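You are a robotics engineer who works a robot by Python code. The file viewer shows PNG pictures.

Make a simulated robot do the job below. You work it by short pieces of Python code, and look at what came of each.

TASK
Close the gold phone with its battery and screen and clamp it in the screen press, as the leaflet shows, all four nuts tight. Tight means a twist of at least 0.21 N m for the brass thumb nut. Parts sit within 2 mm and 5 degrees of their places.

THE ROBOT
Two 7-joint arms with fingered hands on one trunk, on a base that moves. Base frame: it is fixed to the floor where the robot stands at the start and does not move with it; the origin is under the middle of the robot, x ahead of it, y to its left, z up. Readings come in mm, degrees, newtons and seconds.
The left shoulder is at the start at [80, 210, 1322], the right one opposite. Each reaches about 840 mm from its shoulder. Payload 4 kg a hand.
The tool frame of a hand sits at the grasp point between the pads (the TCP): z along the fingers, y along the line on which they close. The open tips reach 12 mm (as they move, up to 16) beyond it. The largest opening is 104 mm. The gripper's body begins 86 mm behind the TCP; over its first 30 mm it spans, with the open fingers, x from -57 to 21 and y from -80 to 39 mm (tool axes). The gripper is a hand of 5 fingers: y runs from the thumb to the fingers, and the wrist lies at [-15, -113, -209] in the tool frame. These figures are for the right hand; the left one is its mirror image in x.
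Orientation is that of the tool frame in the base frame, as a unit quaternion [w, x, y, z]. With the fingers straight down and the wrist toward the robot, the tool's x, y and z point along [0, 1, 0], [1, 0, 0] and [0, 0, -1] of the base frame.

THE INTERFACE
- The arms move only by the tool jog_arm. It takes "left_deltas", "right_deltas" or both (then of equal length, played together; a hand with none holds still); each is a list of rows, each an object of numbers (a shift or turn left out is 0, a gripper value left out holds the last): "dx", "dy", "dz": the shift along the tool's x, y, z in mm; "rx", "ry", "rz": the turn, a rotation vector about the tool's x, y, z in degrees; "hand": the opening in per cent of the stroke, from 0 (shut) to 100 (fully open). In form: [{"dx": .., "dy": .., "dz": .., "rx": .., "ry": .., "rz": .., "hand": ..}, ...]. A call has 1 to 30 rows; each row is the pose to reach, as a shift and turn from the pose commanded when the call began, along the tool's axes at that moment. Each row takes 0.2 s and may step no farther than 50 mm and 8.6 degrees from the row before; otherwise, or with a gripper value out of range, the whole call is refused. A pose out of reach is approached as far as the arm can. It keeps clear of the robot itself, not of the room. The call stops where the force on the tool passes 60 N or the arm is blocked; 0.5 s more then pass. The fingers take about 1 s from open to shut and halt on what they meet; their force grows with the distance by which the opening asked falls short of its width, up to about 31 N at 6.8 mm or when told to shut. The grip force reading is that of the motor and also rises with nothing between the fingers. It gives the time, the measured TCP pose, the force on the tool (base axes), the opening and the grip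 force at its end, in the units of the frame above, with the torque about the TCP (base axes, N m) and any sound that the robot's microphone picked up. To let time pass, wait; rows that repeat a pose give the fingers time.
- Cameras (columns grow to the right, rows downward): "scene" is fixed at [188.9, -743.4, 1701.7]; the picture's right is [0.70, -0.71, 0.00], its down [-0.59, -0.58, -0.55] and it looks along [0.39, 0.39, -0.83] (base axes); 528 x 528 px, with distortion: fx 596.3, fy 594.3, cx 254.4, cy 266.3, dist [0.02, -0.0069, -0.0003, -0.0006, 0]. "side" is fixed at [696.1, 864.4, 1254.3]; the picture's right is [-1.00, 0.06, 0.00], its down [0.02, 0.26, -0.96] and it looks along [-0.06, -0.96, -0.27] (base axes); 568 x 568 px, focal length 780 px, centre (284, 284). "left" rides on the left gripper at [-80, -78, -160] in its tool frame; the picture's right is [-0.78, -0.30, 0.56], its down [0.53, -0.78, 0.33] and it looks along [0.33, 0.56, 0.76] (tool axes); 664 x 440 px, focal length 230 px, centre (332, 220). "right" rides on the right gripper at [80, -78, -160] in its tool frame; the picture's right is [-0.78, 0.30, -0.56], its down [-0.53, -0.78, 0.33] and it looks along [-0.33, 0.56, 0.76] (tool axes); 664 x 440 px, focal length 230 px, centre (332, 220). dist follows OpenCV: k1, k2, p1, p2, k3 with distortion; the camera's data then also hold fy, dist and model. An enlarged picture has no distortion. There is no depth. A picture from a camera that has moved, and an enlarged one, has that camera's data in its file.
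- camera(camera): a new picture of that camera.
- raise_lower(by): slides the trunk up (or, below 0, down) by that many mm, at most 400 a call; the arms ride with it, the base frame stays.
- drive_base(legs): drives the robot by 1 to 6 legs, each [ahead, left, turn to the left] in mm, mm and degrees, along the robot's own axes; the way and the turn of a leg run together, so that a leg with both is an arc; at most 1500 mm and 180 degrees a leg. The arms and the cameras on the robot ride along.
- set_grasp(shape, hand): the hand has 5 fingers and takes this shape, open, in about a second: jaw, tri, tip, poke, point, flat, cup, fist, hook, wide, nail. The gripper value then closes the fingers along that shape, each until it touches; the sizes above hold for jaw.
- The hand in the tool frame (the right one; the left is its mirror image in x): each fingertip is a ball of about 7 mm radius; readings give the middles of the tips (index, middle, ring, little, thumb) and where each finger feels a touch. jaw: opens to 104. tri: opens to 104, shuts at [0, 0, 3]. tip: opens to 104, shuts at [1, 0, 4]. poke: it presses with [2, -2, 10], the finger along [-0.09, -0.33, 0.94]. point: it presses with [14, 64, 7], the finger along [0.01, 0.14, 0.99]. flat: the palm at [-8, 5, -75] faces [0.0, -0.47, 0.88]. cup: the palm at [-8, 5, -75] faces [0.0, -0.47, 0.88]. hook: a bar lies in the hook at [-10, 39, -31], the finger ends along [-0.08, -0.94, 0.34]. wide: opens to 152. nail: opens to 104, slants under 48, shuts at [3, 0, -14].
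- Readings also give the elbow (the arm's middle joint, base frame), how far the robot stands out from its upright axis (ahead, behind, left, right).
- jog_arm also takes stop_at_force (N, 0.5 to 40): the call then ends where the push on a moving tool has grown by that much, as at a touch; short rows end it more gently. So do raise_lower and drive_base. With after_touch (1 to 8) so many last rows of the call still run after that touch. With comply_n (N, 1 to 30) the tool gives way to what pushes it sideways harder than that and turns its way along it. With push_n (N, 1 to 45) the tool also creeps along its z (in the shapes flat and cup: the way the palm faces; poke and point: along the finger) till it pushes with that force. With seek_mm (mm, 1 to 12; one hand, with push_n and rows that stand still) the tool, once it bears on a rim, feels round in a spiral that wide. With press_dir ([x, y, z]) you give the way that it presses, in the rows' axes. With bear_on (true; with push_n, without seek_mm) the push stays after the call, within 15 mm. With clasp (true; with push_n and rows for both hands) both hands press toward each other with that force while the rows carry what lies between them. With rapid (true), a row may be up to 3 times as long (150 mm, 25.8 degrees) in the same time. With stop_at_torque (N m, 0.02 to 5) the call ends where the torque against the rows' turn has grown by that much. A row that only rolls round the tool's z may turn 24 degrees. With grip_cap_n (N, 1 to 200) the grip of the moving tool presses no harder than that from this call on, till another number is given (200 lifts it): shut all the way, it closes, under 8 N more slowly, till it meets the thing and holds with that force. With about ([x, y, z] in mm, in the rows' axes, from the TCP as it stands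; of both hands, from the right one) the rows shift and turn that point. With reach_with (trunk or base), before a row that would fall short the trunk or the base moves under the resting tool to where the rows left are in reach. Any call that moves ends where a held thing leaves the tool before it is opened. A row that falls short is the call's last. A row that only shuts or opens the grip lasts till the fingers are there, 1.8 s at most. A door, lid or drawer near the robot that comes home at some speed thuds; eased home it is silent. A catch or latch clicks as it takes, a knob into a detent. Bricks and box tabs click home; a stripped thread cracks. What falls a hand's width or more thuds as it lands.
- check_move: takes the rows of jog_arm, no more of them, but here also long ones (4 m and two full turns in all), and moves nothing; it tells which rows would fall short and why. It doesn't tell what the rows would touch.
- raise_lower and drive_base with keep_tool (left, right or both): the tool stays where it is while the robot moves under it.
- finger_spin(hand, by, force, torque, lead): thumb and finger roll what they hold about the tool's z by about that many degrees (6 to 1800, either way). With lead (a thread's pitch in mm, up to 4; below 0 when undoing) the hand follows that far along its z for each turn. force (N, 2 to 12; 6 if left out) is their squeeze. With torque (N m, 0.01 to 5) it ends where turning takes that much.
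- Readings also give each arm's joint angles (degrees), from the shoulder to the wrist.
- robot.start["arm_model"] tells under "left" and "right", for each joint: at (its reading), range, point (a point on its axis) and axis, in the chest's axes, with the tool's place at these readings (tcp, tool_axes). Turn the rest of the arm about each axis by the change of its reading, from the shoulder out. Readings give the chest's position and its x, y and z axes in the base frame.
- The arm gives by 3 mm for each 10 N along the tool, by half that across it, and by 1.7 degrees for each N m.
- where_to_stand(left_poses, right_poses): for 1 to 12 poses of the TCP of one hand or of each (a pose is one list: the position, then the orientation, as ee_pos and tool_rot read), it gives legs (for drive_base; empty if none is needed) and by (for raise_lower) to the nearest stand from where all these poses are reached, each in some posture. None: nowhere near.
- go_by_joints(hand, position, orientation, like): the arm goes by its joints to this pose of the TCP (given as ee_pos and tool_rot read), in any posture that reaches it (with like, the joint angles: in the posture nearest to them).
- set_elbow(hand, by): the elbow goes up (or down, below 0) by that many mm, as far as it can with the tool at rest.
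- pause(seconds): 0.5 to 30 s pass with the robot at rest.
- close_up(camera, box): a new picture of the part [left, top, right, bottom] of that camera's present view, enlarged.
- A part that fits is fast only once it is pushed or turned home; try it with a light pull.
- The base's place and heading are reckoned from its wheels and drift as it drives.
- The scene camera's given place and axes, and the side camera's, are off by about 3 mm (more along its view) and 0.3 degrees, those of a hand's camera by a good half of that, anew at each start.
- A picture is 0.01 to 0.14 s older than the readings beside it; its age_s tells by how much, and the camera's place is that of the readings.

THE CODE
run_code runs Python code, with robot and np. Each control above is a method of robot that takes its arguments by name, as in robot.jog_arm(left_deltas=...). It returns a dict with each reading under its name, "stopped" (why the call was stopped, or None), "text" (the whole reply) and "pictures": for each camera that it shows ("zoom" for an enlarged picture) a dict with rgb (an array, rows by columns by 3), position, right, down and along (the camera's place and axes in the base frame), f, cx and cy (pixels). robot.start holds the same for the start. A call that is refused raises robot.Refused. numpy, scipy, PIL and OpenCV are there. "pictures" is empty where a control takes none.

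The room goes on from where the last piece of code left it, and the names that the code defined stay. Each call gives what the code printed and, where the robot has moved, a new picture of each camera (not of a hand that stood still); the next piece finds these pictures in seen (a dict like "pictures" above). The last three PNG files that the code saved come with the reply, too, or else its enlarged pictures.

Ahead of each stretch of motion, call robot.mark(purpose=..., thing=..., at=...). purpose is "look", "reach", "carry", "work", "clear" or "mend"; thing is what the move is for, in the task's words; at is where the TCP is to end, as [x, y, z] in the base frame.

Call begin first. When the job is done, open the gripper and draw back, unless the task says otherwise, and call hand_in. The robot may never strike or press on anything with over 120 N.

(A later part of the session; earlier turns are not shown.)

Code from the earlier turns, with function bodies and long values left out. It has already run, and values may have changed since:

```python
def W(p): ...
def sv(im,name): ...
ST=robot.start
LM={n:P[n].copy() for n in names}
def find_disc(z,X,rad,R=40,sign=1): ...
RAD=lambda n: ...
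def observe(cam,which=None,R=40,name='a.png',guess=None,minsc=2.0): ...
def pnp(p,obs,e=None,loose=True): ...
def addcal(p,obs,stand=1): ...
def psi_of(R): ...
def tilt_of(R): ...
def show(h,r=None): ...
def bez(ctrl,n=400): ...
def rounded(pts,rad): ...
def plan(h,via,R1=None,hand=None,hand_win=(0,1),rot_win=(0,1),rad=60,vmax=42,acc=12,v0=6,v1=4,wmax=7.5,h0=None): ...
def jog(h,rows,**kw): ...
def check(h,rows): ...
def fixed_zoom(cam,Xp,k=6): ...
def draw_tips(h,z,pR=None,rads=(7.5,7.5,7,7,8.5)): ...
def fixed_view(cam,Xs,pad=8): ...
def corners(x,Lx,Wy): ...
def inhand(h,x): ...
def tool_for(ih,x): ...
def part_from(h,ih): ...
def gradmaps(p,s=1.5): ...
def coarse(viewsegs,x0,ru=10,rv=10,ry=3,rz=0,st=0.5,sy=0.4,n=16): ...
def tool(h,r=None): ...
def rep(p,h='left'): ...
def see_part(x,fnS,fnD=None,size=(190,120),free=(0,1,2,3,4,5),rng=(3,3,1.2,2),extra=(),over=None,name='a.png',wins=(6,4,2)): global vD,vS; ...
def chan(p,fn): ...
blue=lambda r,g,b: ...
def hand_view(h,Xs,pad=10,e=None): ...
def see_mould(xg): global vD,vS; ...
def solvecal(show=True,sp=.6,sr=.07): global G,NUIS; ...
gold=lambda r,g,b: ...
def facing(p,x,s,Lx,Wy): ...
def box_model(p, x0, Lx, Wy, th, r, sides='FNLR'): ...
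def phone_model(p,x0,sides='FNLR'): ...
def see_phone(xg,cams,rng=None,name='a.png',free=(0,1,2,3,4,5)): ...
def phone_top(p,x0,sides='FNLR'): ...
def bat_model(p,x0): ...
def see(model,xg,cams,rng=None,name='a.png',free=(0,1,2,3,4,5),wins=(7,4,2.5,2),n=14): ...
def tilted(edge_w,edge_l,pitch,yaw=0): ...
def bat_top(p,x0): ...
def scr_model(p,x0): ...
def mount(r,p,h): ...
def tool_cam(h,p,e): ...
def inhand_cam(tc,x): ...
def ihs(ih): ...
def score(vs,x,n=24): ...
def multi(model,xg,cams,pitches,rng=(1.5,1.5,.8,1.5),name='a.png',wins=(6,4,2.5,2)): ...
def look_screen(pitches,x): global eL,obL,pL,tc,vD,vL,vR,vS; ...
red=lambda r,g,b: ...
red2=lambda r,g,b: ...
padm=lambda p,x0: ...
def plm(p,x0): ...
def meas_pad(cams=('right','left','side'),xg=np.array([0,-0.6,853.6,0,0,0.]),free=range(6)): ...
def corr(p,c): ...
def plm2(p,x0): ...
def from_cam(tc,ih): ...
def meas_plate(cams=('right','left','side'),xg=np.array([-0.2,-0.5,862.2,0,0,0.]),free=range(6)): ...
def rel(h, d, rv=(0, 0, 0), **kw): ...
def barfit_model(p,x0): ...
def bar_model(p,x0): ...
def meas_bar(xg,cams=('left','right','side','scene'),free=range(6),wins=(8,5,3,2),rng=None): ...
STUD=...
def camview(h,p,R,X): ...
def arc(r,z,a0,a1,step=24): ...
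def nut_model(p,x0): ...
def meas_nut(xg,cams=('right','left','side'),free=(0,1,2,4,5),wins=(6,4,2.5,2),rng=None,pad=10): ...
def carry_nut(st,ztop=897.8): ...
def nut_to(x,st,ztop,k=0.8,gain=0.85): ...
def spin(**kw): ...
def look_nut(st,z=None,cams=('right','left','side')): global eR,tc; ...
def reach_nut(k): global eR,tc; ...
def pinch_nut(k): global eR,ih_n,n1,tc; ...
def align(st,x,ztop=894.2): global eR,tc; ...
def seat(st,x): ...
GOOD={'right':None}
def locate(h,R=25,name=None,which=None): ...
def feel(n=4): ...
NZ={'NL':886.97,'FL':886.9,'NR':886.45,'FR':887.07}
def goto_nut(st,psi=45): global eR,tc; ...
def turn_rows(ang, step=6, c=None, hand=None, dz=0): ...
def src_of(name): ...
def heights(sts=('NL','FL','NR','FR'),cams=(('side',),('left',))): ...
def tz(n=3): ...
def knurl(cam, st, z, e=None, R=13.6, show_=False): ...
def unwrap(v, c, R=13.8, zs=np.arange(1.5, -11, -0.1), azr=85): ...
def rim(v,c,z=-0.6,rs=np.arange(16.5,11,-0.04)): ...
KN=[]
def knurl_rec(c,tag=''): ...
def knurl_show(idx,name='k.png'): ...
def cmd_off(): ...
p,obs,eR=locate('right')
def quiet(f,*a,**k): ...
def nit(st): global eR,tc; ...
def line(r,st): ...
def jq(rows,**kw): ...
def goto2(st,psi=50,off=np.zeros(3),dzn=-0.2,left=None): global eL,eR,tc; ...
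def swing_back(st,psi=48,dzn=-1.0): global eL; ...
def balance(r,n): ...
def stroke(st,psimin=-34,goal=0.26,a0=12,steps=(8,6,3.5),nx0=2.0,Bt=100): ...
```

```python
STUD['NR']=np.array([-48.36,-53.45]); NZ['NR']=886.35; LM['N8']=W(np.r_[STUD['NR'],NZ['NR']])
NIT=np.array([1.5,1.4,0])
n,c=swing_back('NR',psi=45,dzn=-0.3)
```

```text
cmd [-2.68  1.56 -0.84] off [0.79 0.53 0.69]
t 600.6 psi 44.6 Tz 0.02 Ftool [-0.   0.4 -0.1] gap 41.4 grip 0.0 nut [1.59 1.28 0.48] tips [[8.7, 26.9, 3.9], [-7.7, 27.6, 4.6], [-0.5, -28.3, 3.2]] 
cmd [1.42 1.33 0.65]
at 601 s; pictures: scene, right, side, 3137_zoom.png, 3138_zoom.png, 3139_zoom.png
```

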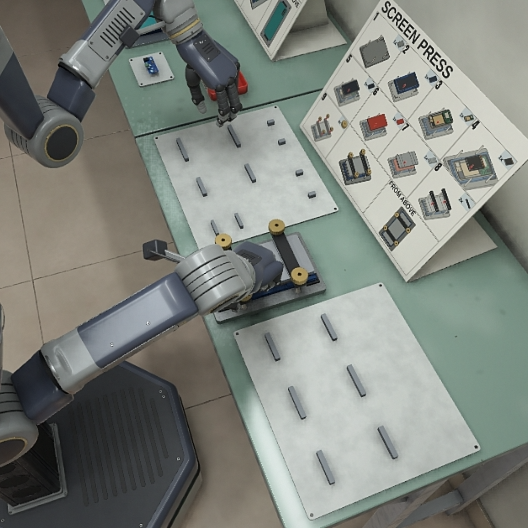

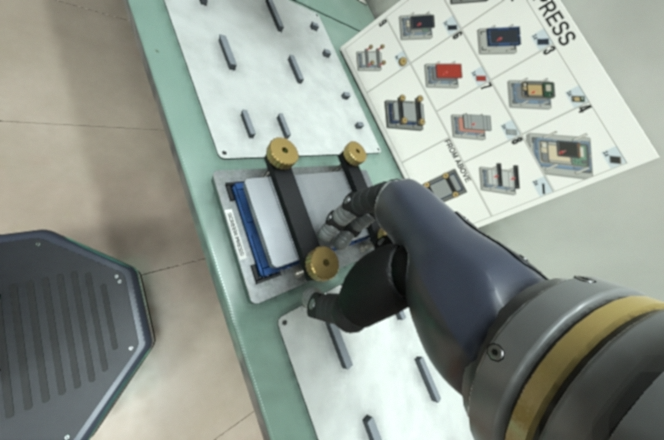

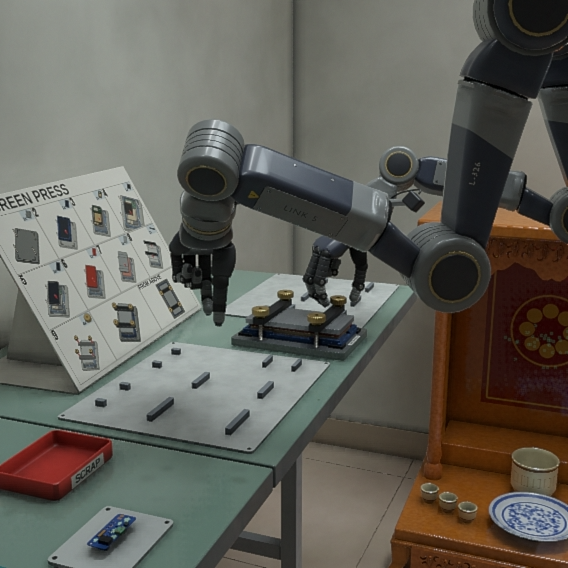

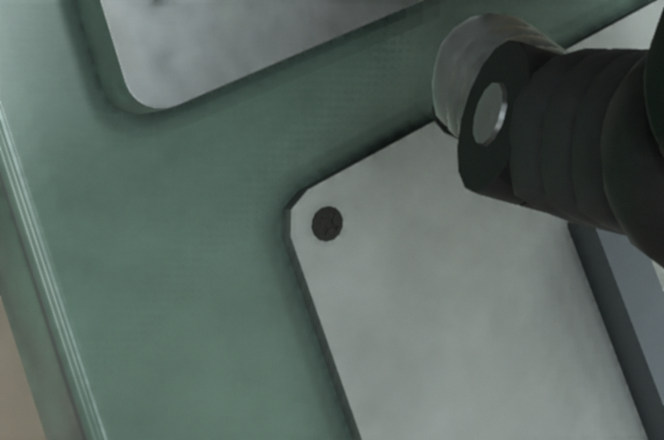

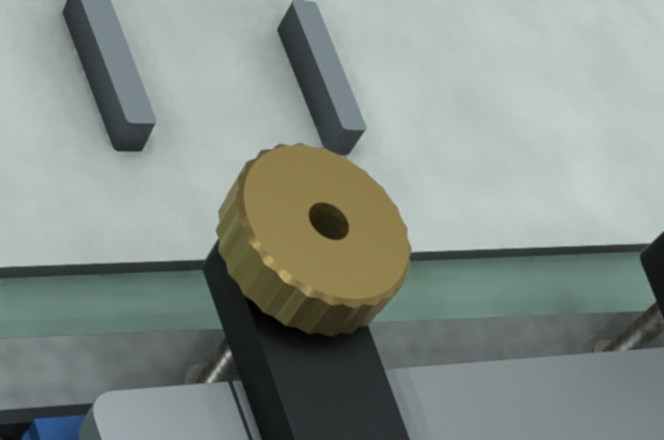

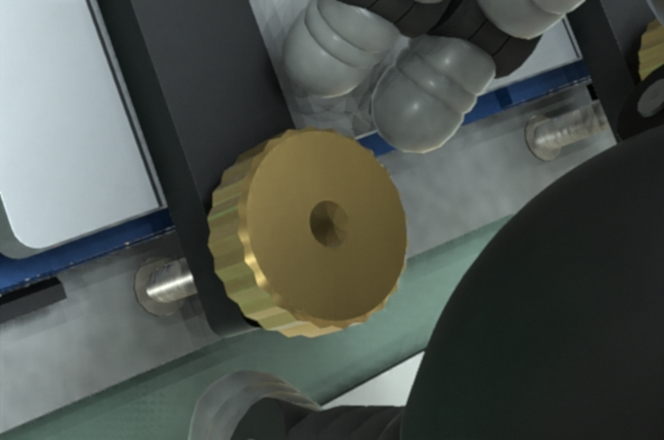

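```python
res=stroke('NR',goal=0.27,a0=14,steps=(10,8,5),psimin=-38,nx0=1.4)
```

```text
first [-0.52 -0.59  1.15]
t 601.5 psi 44.5 Tz 0.00 Ftool [-0.4  0.9  0.1] gap 20.4 grip 29.6 nut [ 1.35  1.42 -0.72] tips [[8.7, 16.6, 3.7], [-9.2, 15.9, 2.9], [1.0, -17.5, 2.6]] 
      B 18 cx 0.63
t 602.7 psi 30.9 Tz 0.21 Ftool [1.1 0.3 0. ] gap 17.5 grip 30.9 nut [ 0.09  1.31 -0.85] tips [[10.0, 15.2, 4.2], [-7.6, 17.2, 3.8], [-3.8, -17.8, 1.7]] 
      B 56 cx 0.40
t 603.5 psi 26.2 Tz 0.28 Ftool [0.6 2.4 0.5] gap 16.9 grip 30.9 nut [ 0.19  1.35 -0.7 ] tips [[10.6, 15.9, 3.9], [-7.6, 17.2, 3.8], [-2.9, -16.7, 1.8]] 
      B 27 cx -0.60
t 604.2 psi 20.6 Tz 0.11 Ftool [-2.7  0.8 -0.1] gap 15.9 grip 30.9 nut [ 4.    1.08 -0.88] tips [[11.6, 16.2, 4.0], [-8.4, 13.6, 2.8], [-0.8, -15.3, 2.1]] 
      B 111 cx 0.16
t 605.0 psi 11.0 Tz 0.36 Ftool [-2.9  1.7 -0. ] gap 16.6 grip 30.9 nut [ 3.    0.87 -1.01] tips [[9.3, 17.0, 4.1], [-7.5, 14.8, 2.7], [-4.1, -15.9, 2.1]] 
      B 155 cx 0.78
t 605.6 psi 6.3 Tz 0.45 Ftool [-3.8  2.2 -1.3] gap 16.5 grip 30.8 nut [ 2.82  0.84 -1.2 ] tips [[9.3, 17.0, 4.1], [-7.5, 14.8, 2.7], [-5.3, -16.1, 1.5]] 
t 607.9 psi 6.3 Tz -0.02 Ftool [ 0.5 -0.7  0.7] gap 42.0 grip 0.1 nut [ 2.27  1.17 -0.99] tips [[9.1, 26.6, 4.0], [-9.2, 27.0, 2.4], [-0.3, -29.3, 3.4]] 
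end: torque [0.21, 0.28, 0.11, 0.36, 0.45]
nut [-48.36 -53.45 886.35   0.     0.     0.  ] [-48.23 -53.32 886.43   0.     0.     0.  ]
at 608 s; pictures: scene, right, side, a.png, k.png
```

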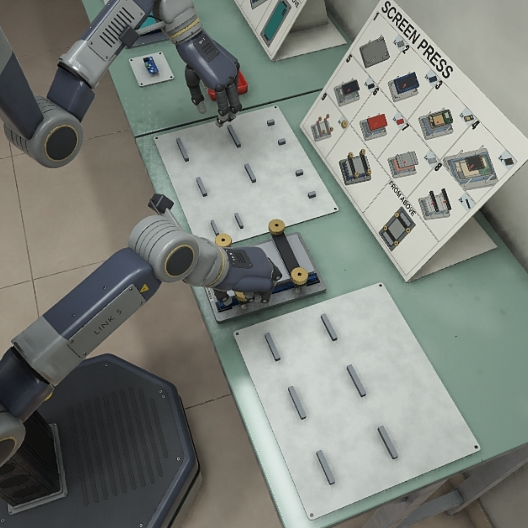

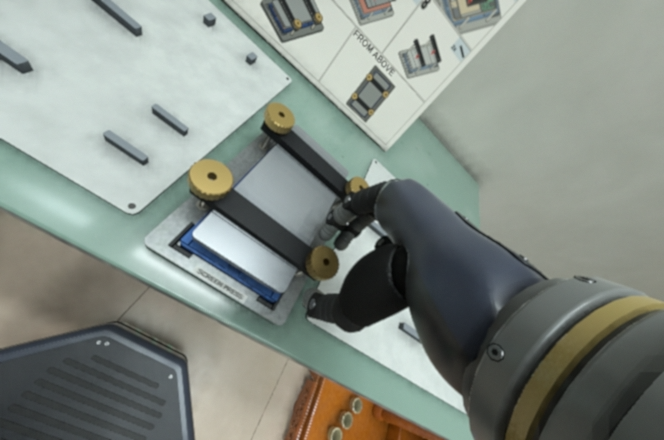

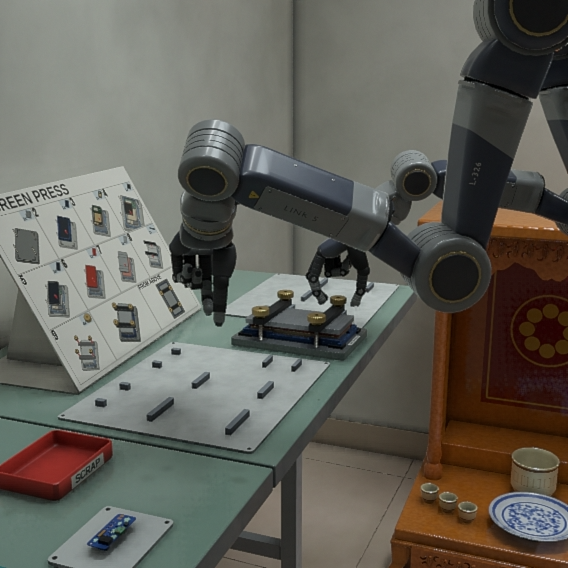

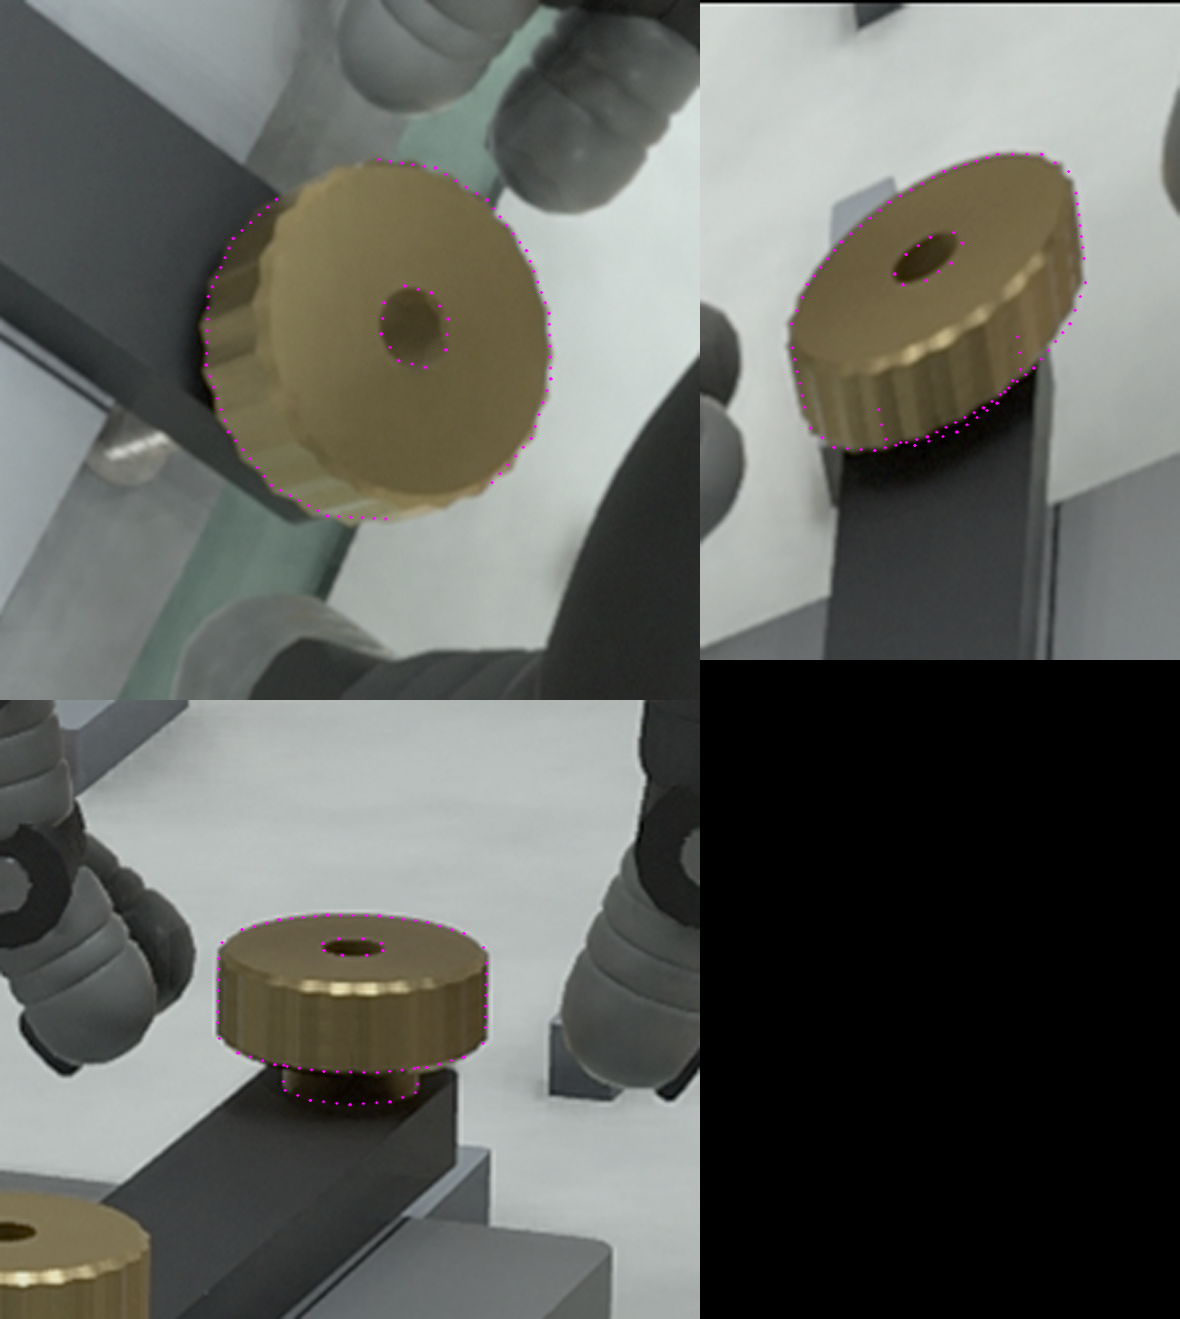

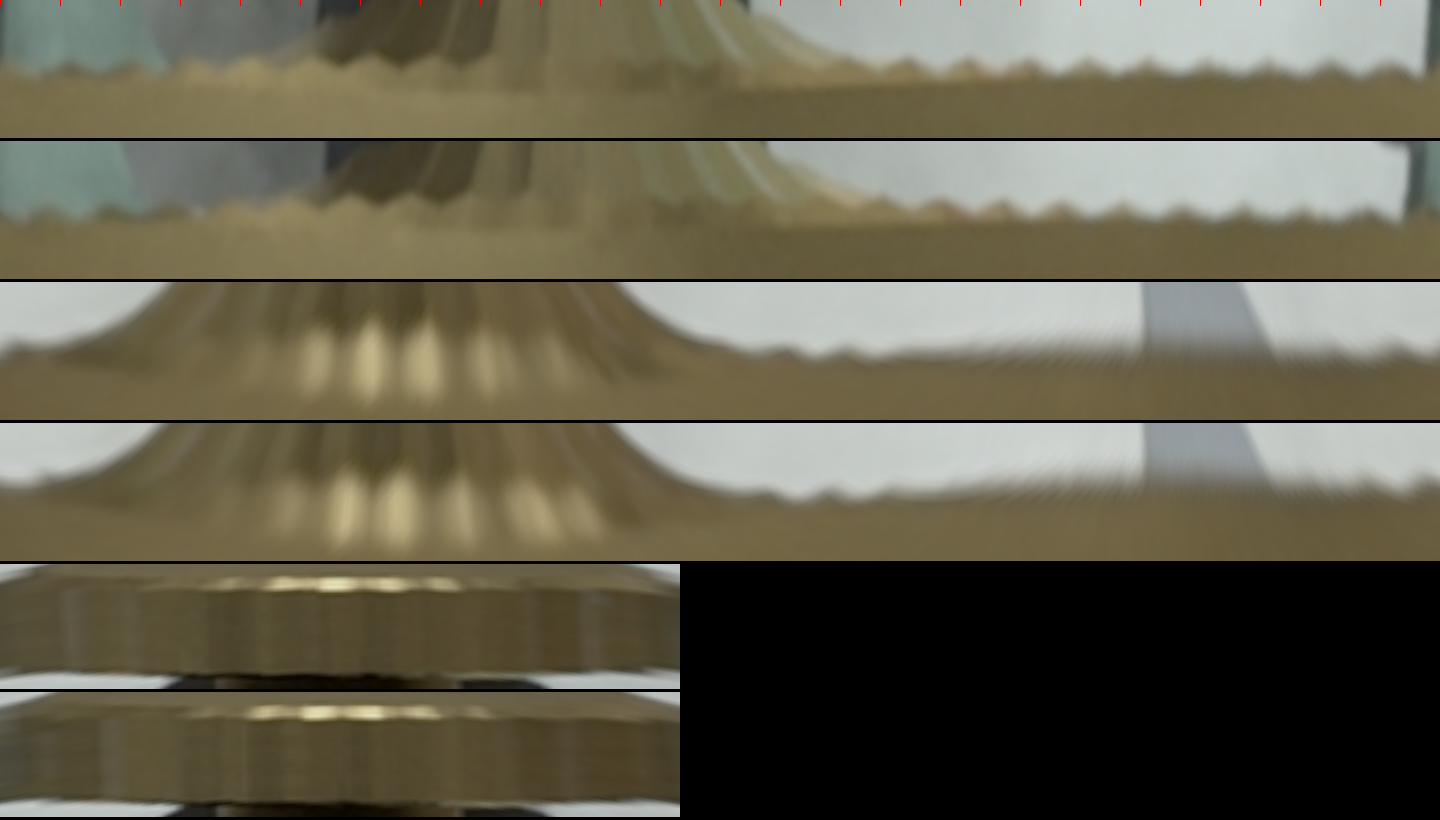

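```python
print([k for k in ST.keys() if 'sound' in k.lower()], [l for l in ST['text'].split('\n') if not l.startswith(('left_','right_','time_s','trunk','robot x','stands','chest'))])
def jq(rows,**kw):
    r=quiet(jog,'right',rows,**kw)
    ex=[l for l in r['text'].split('\n') if not l.startswith(('left_','right_','time_s','trunk','robot x','stands','chest','right joints','left joints'))]
    if ex: print('   ',ex)
    return r
NIT=np.array([1.7,1.3,0])
y=goto2('NL',psi=42,dzn=-0.6)
```

```text
[] ["right joints allow a turn about the tool's z of: [70.0, -240.0]"]
9 rows
every row is in reach
t 610.2 psi 41.6 Tz 0.02 Ftool [ 0.5  0.8 -0.3] gap 41.4 grip 0.0 nut [ 1.96  1.29 -0.22] tips [[9.1, 26.6, 4.0], [-9.2, 27.0, 2.4], [-0.3, -29.3, 3.4]] 
cmd [ 0.8  -0.26 -0.1 ] reading-cam [ 1.58 -0.04 -0.17]
nut [-49.05  52.55 886.4    0.     0.     0.  ] [-49.11  52.62 886.41   0.     0.     0.  ]
at 610 s; pictures: scene, right, side, a.png
```

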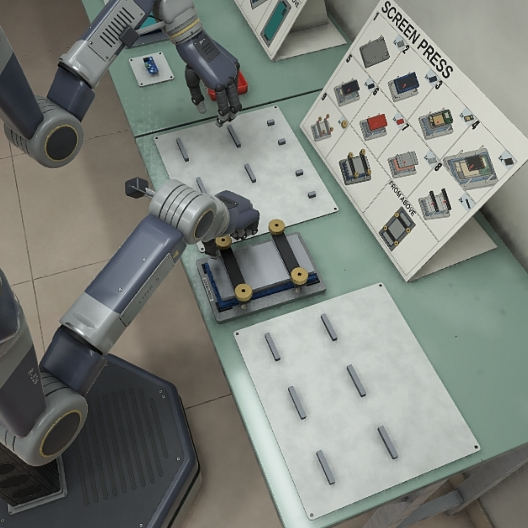

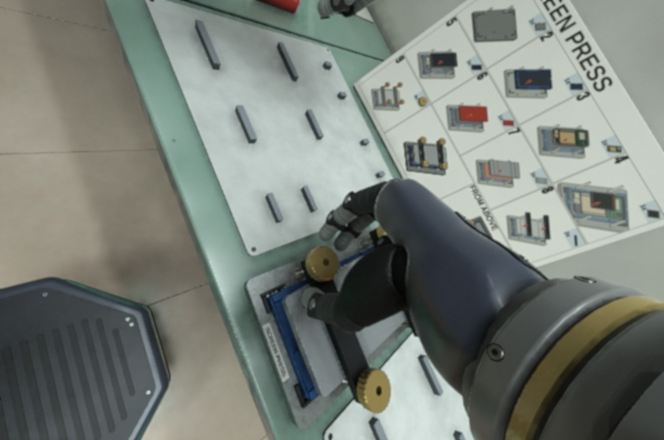

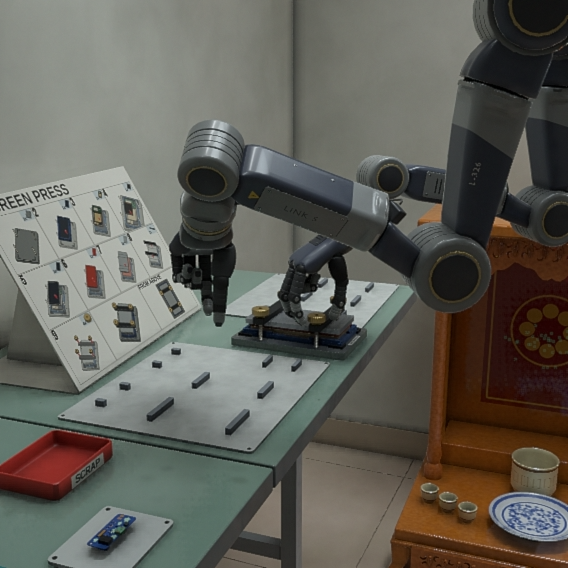

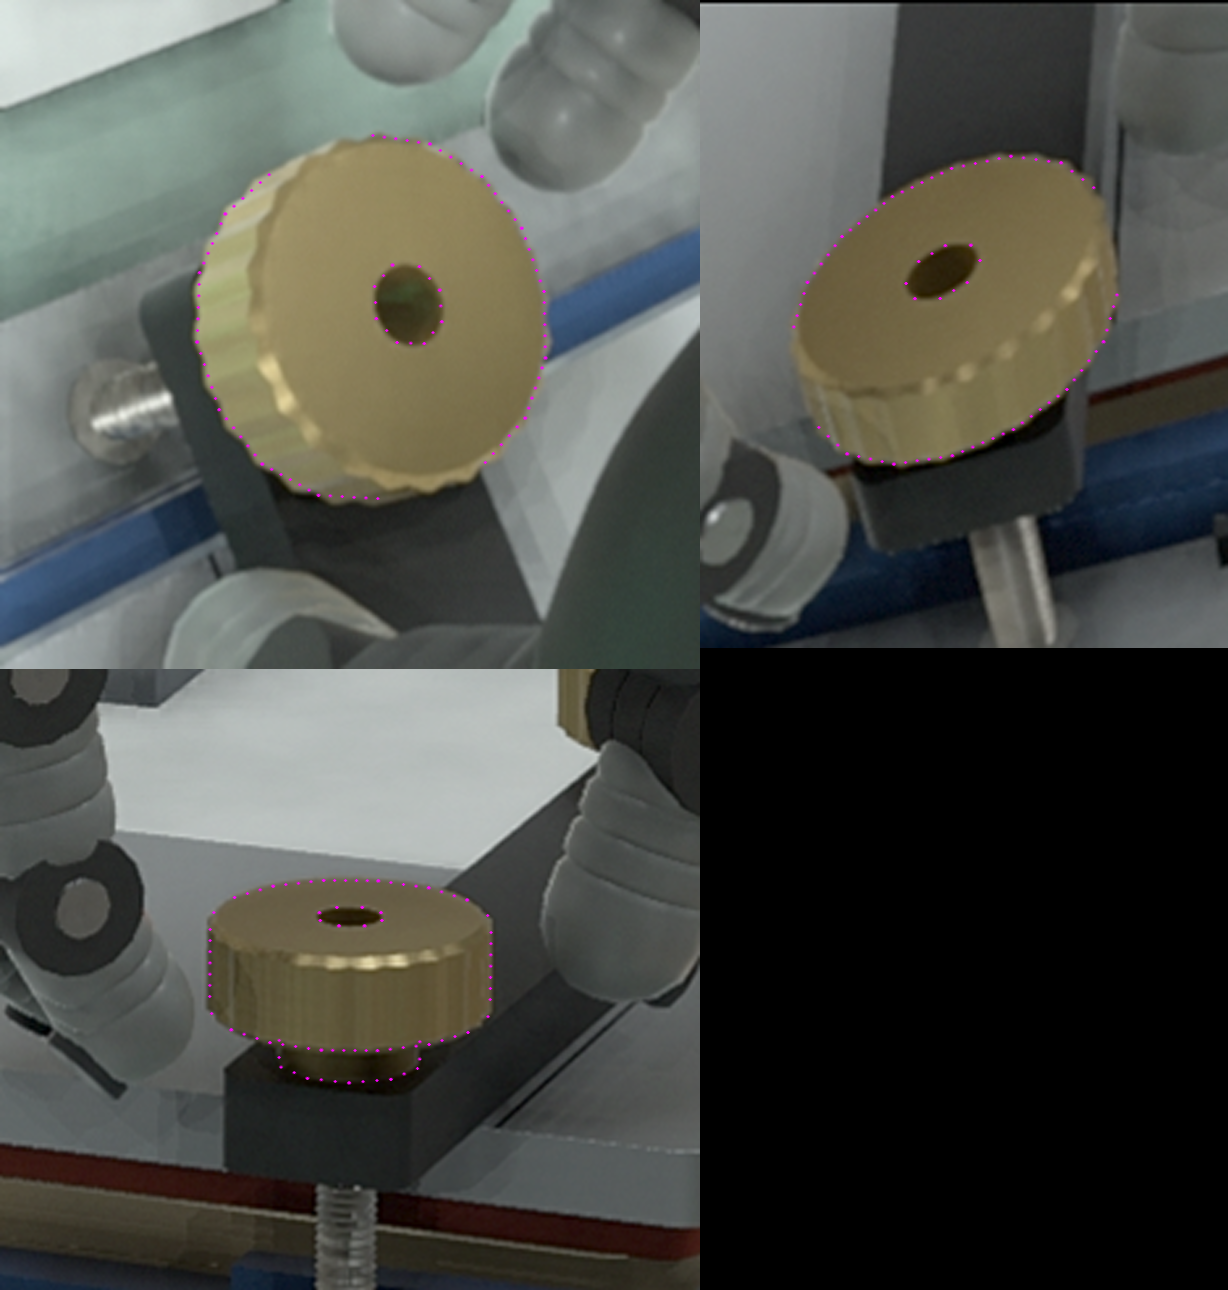

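```python
def rim_now(st):
    c=np.r_[STUD[st],NZ[st]]; cs=[c+[a,b,0] for a in(-17,17) for b in(-17,17)]
    return rim(hand_view('right',cs,pad=2,e=eR),c,rs=np.arange(15.5,12,-0.04))
def stroke(st,psimin=-34,goal=0.27,a0=12,steps=(7,5,3.5),nx0=1.6,Bt=95):
    robot.mark(purpose='work',thing='brass thumb nut',at=rep(np.r_[STUD[st],NZ[st]-1],'right'))
    n=nit(st); c=cmd_off(); d=(n-0.5*c)-np.array([nx0,1.2,-1.0]); print('first',d.round(2)); RI=[rim_now(st)]
    f=dict(dx=float(d[0]),dy=float(d[1]),dz=float(d[2]))
    r=jq(([f] if abs(d[0])>1.5 else [])+[dict(f,hand=9)]*2,grip_cap_n=200); n=line(r,st); Ts=[]; why=''
    while True:
        B,Ft=balance(r,n); psi=psi_of(tool('right')[1]); t1=Ts[-1] if Ts else 0
        a=a0 if not Ts else (steps[0] if t1<0.15 else steps[1] if t1<0.21 else steps[2])
        a=min(a,psi-psimin)
        if a<3: why='range'; break
        cx=float(np.clip((B-Bt)/70,-0.5 if B<0 else 0,1.3)); cy=float(np.clip(0.4*(n[1]-1.2),-0.5,0.5)); cz=float(np.clip(0.5*(n[2]+1.0),-0.3,0.5))
        if not Ts: cx=float(np.clip(0.6*(n[0]-0.3),0,1.5))
        elif Ft[0]>-1.5 and B>50: cx=max(cx,0.4)
        if Ft[0]<-8: cx=min(cx,0)
        print('      B %.0f cx %.2f'%(B,cx))
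        k=int(np.ceil(a/6.01)); rows=[dict(rz=a*i/k,dx=cx*i/k,dy=cy*i/k,dz=cz*i/k) for i in range(1,k+1)]
        r=jq(rows,about=[float(n[0]),1.0,0]); n=line(r,st); Ts.append(r['right_wrist_torque'][2]); RI.append(rim_now(st))
        if r['stopped']: why='stopped'; break
        if len(Ts)>=3 and np.mean(Ts[-3:])>=goal or len(Ts)>=2 and np.mean(Ts[-2:])>=goal+0.02 or Ts[-1]>=0.37: why='torque'; break
        if n[0]<-3.5 or n[0]>4.8 or balance(r,n)[0]<-100: why='drift'; break
    r=jq([dict(hand=39)]); line(r,st); print('end:',why,Ts); RI.append(rim_now(st))
    im=(255*(np.vstack([np.pad(x,((0,3),(0,0),(0,0))) for x in RI])/255.)**0.7).astype(np.uint8).copy()
    im[:,::60]=(255,0,0); sv(im,'k.png')
    return why,Ts
res=stroke('NL')
```

```text
first [-0.04  0.22  0.83]
t 611.7 psi 41.4 Tz -0.02 Ftool [-5.1 -1.2  0.1] gap 14.7 grip 29.7 nut [ 4.12  1.74 -0.9 ] tips [[12.2, 17.8, 3.7], [-9.4, 11.6, 3.3], [2.3, -17.5, 3.0]] 
      B 19 cx 1.50
t 612.6 psi 29.3 Tz 0.02 Ftool [-4.5 -2.5 -0. ] gap 15.7 grip 27.4 nut [ 2.68  1.22 -0.82] tips [[8.7, 16.4, 3.6], [-10.0, 13.2, 3.3], [-3.4, -15.6, 1.9]] 
      B 141 cx 0.65
t 613.5 psi 22.3 Tz 0.09 Ftool [-3.8  0.2 -0.2] gap 15.1 grip 25.9 nut [ 2.82  0.83 -1.14] tips [[10.4, 16.1, 4.6], [-9.2, 13.9, 4.1], [-4.1, -16.4, 1.8]] 
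      B 143 cx 0.68
t 614.2 psi 15.4 Tz 0.18 Ftool [-5.4  1.4 -0.5] gap 14.6 grip 25.4 nut [ 2.37  0.77 -1.2 ] tips [[10.4, 16.1, 4.6], [-9.2, 13.9, 4.1], [-4.7, -15.3, 1.5]] 
      B 115 cx 0.28
t 614.8 psi 10.6 Tz 0.22 Ftool [-6.6  1.8 -1.2] gap 15.3 grip 28.5 nut [ 1.77  1.03 -1.39] tips [[9.2, 15.7, 4.3], [-10.3, 13.4, 2.7], [-4.7, -15.3, 1.5]] 
      B 99 cx 0.06
t 615.5 psi 7.0 Tz 0.25 Ftool [-7.9  3.7 -0.7] gap 14.9 grip 25.3 nut [ 3.62  1.1  -1.17] tips [[10.2, 15.9, 3.9], [-7.1, 13.3, 4.5], [-3.1, -16.2, 2.5]] 
      B 82 cx 0.00
t 616.4 psi 3.2 Tz 0.22 Ftool [-13.8   1.1  -0.8] gap 15.9 grip 29.8 nut [ 7.3   1.5  -1.47] tips [[5.1, 18.8, 3.9], [-10.4, 8.9, 1.8], [1.3, -15.9, 2.5]] 
t 618.2 psi 3.2 Tz -0.02 Ftool [0.3 1.  0. ] gap 39.8 grip 0.0 nut [ 5.22  1.52 -1.46] tips [[8.2, 27.7, 4.5], [-8.0, 28.4, 3.3], [0.9, -27.7, 3.3]] 
end: drift [0.02, 0.09, 0.18, 0.22, 0.25, 0.22]
at 618 s; pictures: scene, right, side, k.png
```

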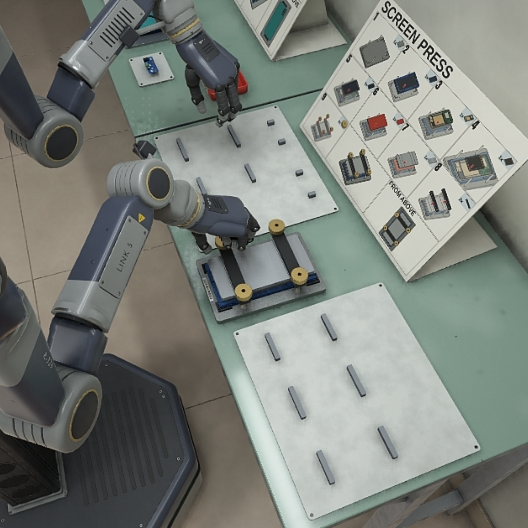

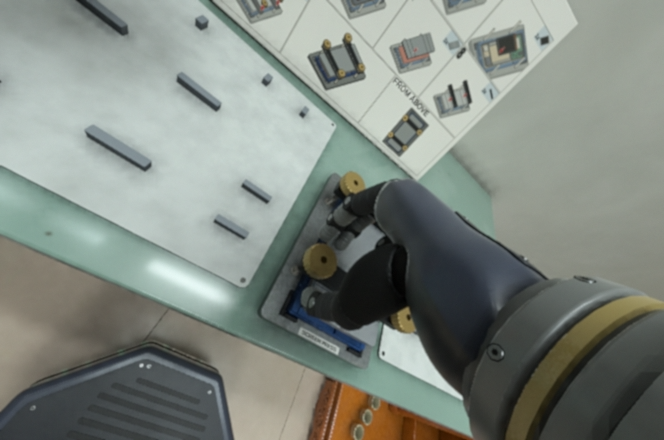

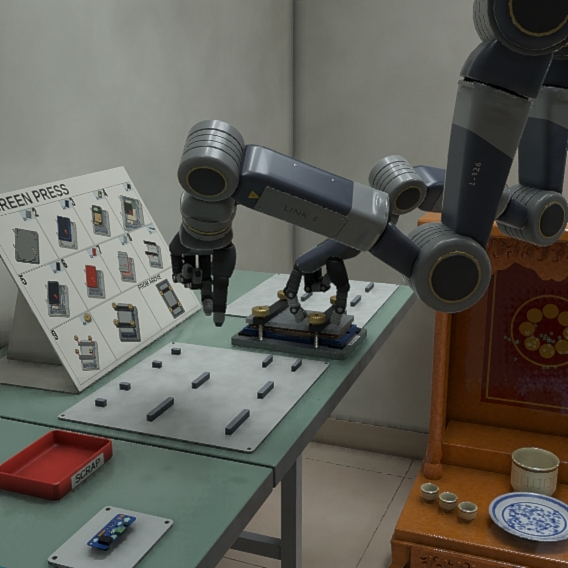

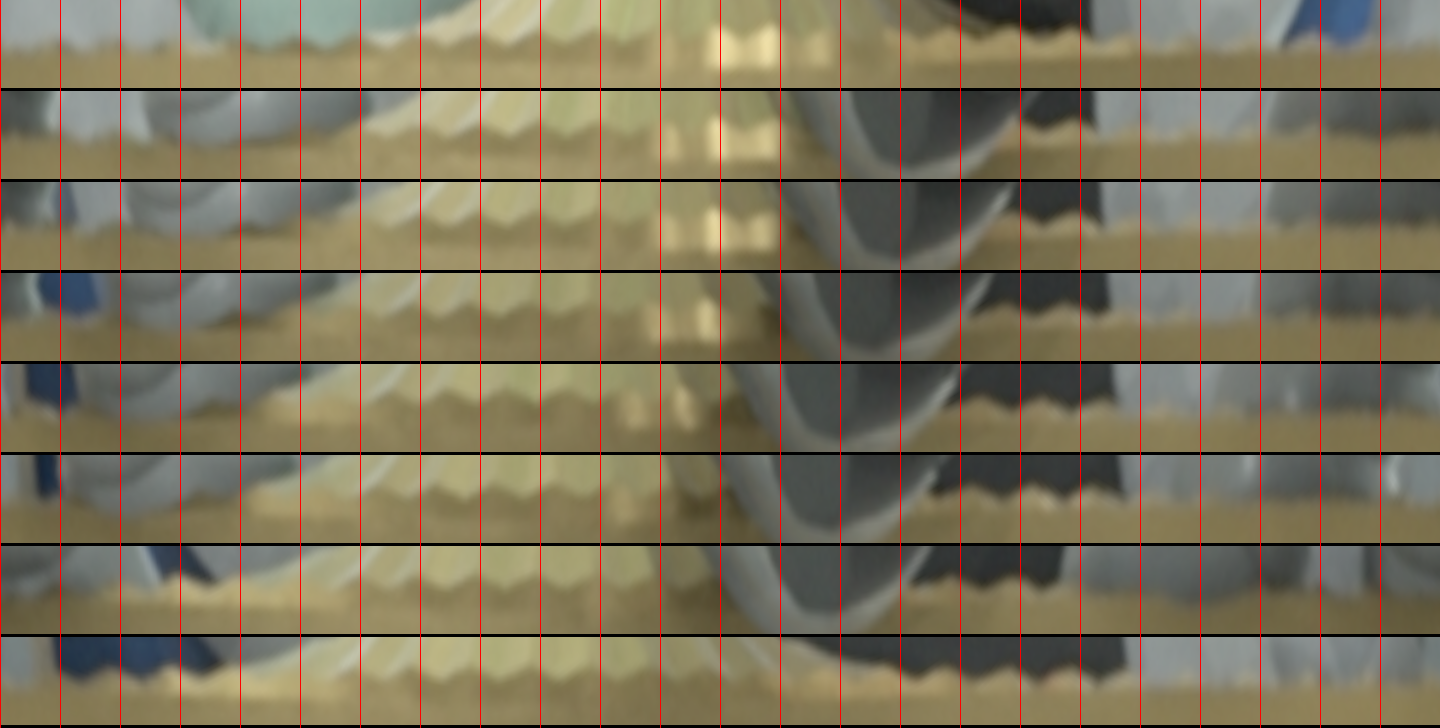

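```python
GOOD['left']=['TL_fl','TL_fr','TL_nl','TL_nr','TR_fl','TR_fr','TR_nl','TR_nr']
p,obs,eL=locate('left')
for st in ['FL','NL']:
    y=meas_nut(np.r_[STUD[st],NZ[st],0,0,0],cams=('left','side'),free=(0,1,2),rng=(1,1,0,0.3))
GOOD['left']=None
```

```text
pnp left [-0.43  0.72  0.61 -0.03  0.04 -0.1 ] sd [0.26 0.26 0.09 0.03 0.04 0.02] {'TL_fl': 0.4, 'TL_fr': 0.1, 'TL_nl': 0.2, 'TL_nr': 0.3, 'TR_fl': 0.0}
nut [ 46.88  53.2  886.48   0.     0.     0.  ] [ 46.97  53.24 886.5    0.     0.     0.  ]
nut [-49.05  52.55 886.4    0.     0.     0.  ] [-48.93  52.38 886.29   0.     0.     0.  ]
at 618 s; pictures: a.png
```

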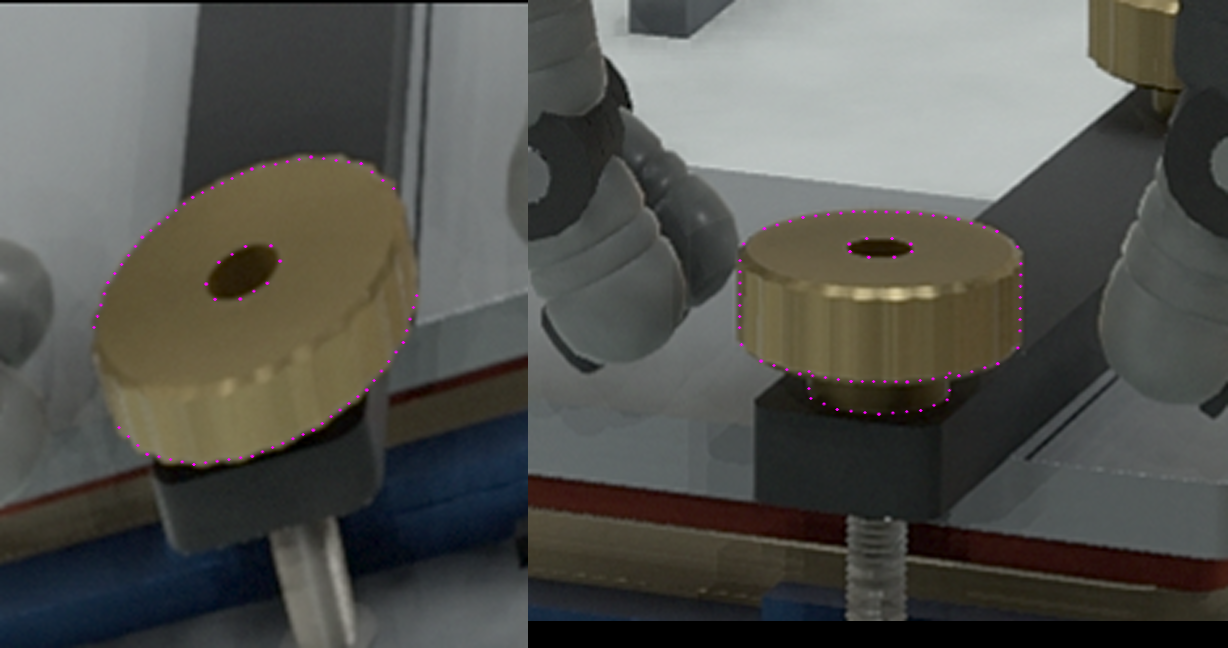

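```python
STUD['NL']=np.array([-49.02,52.55]); NZ['NL']=886.33; LM['N7']=W(np.r_[STUD['NL'],NZ['NL']])
NIT=np.array([1.0,1.3,0])
n,c=swing_back('NL',psi=44,dzn=-0.6)
res=stroke('NL',goal=0.30,nx0=0.9,steps=(7,5,4))
```

```text
cmd [-3.19  4.58  1.19] off [ 1.38  0.85 -0.34]
t 619.7 psi 44.1 Tz 0.01 Ftool [ 0.3  0.2 -0.2] gap 39.8 grip 0.0 nut [ 1.13 -0.23 -0.77] tips [[8.2, 27.7, 4.5], [-8.0, 28.4, 3.3], [0.9, -27.7, 3.3]] 
cmd [ 0.78 -0.33 -0.43]
first [-0.16 -1.27  0.44]
t 620.5 psi 44.1 Tz 0.05 Ftool [-0.1 -2.2 -0. ] gap 22.0 grip 30.8 nut [ 0.17  1.73 -2.28] tips [[9.2, 16.5, 3.6], [-8.9, 17.8, 2.9], [-0.9, -16.5, 3.2]] 
      B 2 cx 0.00
t 621.4 psi 32.1 Tz 0.11 Ftool [ 1.6 -2.5  0. ] gap 17.0 grip 31.1 nut [ 0.14  1.52 -2.01] tips [[9.1, 15.3, 3.9], [-9.1, 16.8, 3.5], [-5.5, -17.1, 1.7]] 
      B 133 cx 0.54
t 622.4 psi 25.4 Tz 0.17 Ftool [ 1.4 -3.5  0.7] gap 16.9 grip 30.6 nut [-0.72  1.68 -1.8 ] tips [[8.2, 17.0, 3.0], [-9.4, 16.6, 3.2], [-3.8, -17.1, 1.7]] 
      B 66 cx 0.40
t 623.1 psi 20.7 Tz 0.17 Ftool [ 0.1 -2.8  0.5] gap 16.5 grip 30.7 nut [-0.71  1.64 -1.91] tips [[8.4, 15.4, 2.9], [-9.4, 16.6, 3.2], [-3.8, -17.1, 1.7]] 
      B 47 cx 0.00
t 623.6 psi 16.0 Tz 0.24 Ftool [ 1.  -2.2  0.5] gap 16.5 grip 31.0 nut [-1.24  1.42 -1.81] tips [[8.3, 15.5, 3.3], [-9.4, 16.6, 3.2], [-3.8, -17.1, 1.7]] 
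      B 34 cx 0.00
t 624.1 psi 12.0 Tz 0.31 Ftool [ 0.9 -2.4 -0.6] gap 16.5 grip 31.2 nut [-1.18  1.31 -1.74] tips [[8.3, 15.5, 3.3], [-9.4, 16.6, 3.2], [-3.8, -17.1, 1.7]] 
      B 36 cx 0.00
t 624.8 psi 7.9 Tz 0.29 Ftool [ 1.  -4.3 -0.6] gap 16.5 grip 30.8 nut [-1.04  1.26 -1.69] tips [[8.1, 15.3, 3.9], [-9.4, 16.6, 3.2], [-3.1, -17.2, 2.1]] 
      B 30 cx 0.00
t 625.6 psi 3.7 Tz 0.35 Ftool [ 1.3 -2.5  2.3] gap 16.4 grip 31.2 nut [-0.77  1.25 -1.26] tips [[8.2, 15.9, 4.0], [-9.4, 16.6, 3.2], [-1.2, -17.6, 2.9]] 
t 627.5 psi 3.7 Tz 0.03 Ftool [ 0.1 -0.2  0. ] gap 41.5 grip 0.0 nut [-0.42  0.82 -1.16] tips [[8.7, 27.5, 4.1], [-9.3, 27.9, 3.8], [0.0, -28.8, 2.3]] 
end: torque [0.11, 0.17, 0.17, 0.24, 0.31, 0.29, 0.35]
at 627 s; pictures: scene, right, side, k.png
```

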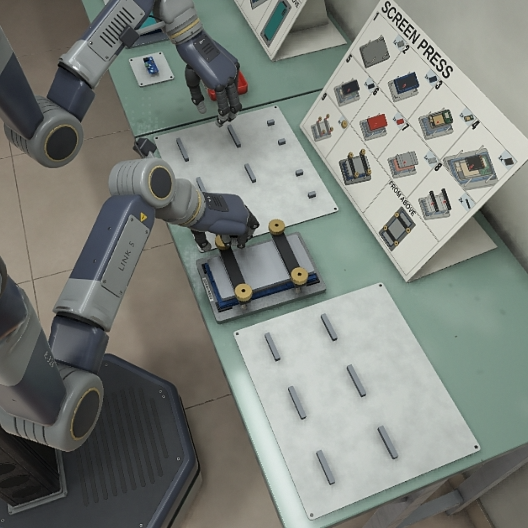

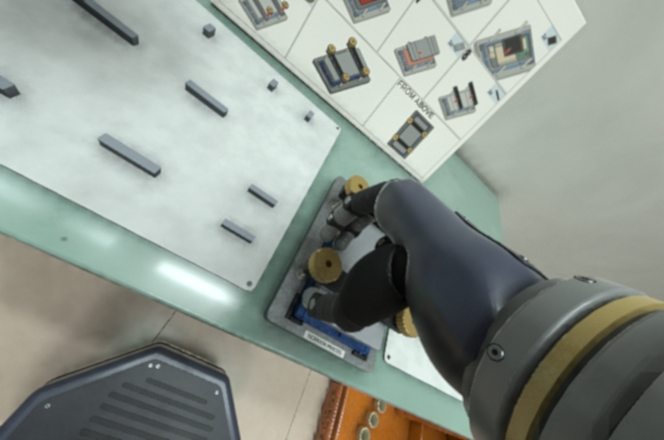

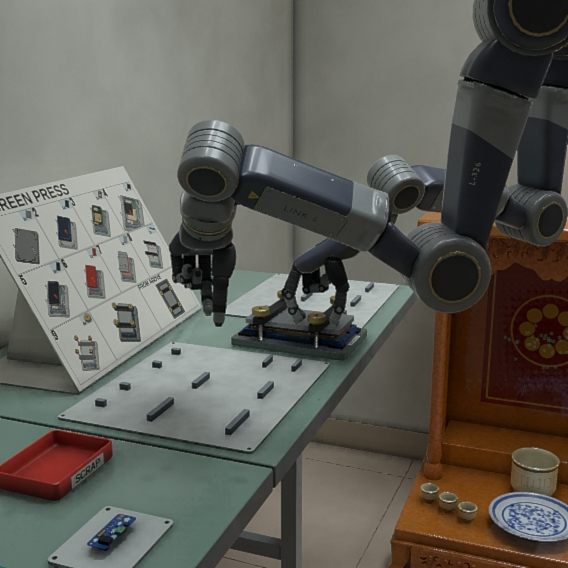

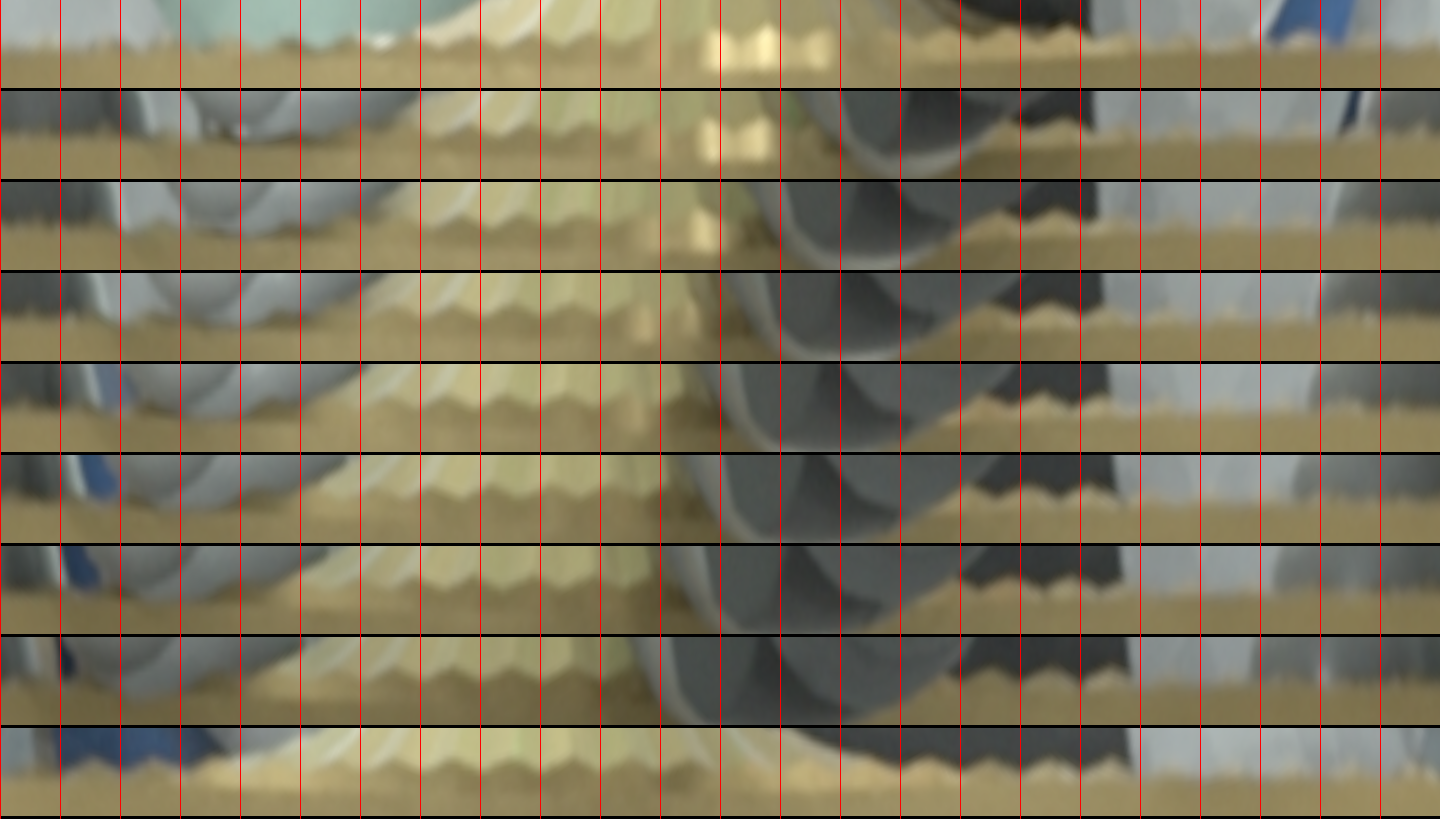

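```python
NZ['NL']=886.3; LM['N7']=W(np.r_[STUD['NL'],NZ['NL']])
NIT=np.array([0.9,1.3,0])
y=goto2('FR',psi=44,dzn=-0.4)
```

```text
10 rows
every row is in reach
t 629.9 psi 43.6 Tz 0.00 Ftool [ 0.1  0.  -0.5] gap 41.0 grip 0.2 nut [0.69 3.19 0.64] tips [[8.7, 27.5, 4.1], [-9.3, 27.9, 3.8], [0.0, -28.8, 2.3]] 
cmd [-0.03 -0.39  0.23] reading-cam [ 1.06  0.48 -0.45]
nut [ 47.68 -52.85 886.24   0.     0.     0.  ] [ 47.64 -52.84 886.22   0.     0.     0.  ]
at 630 s; pictures: scene, right, side, a.png
```

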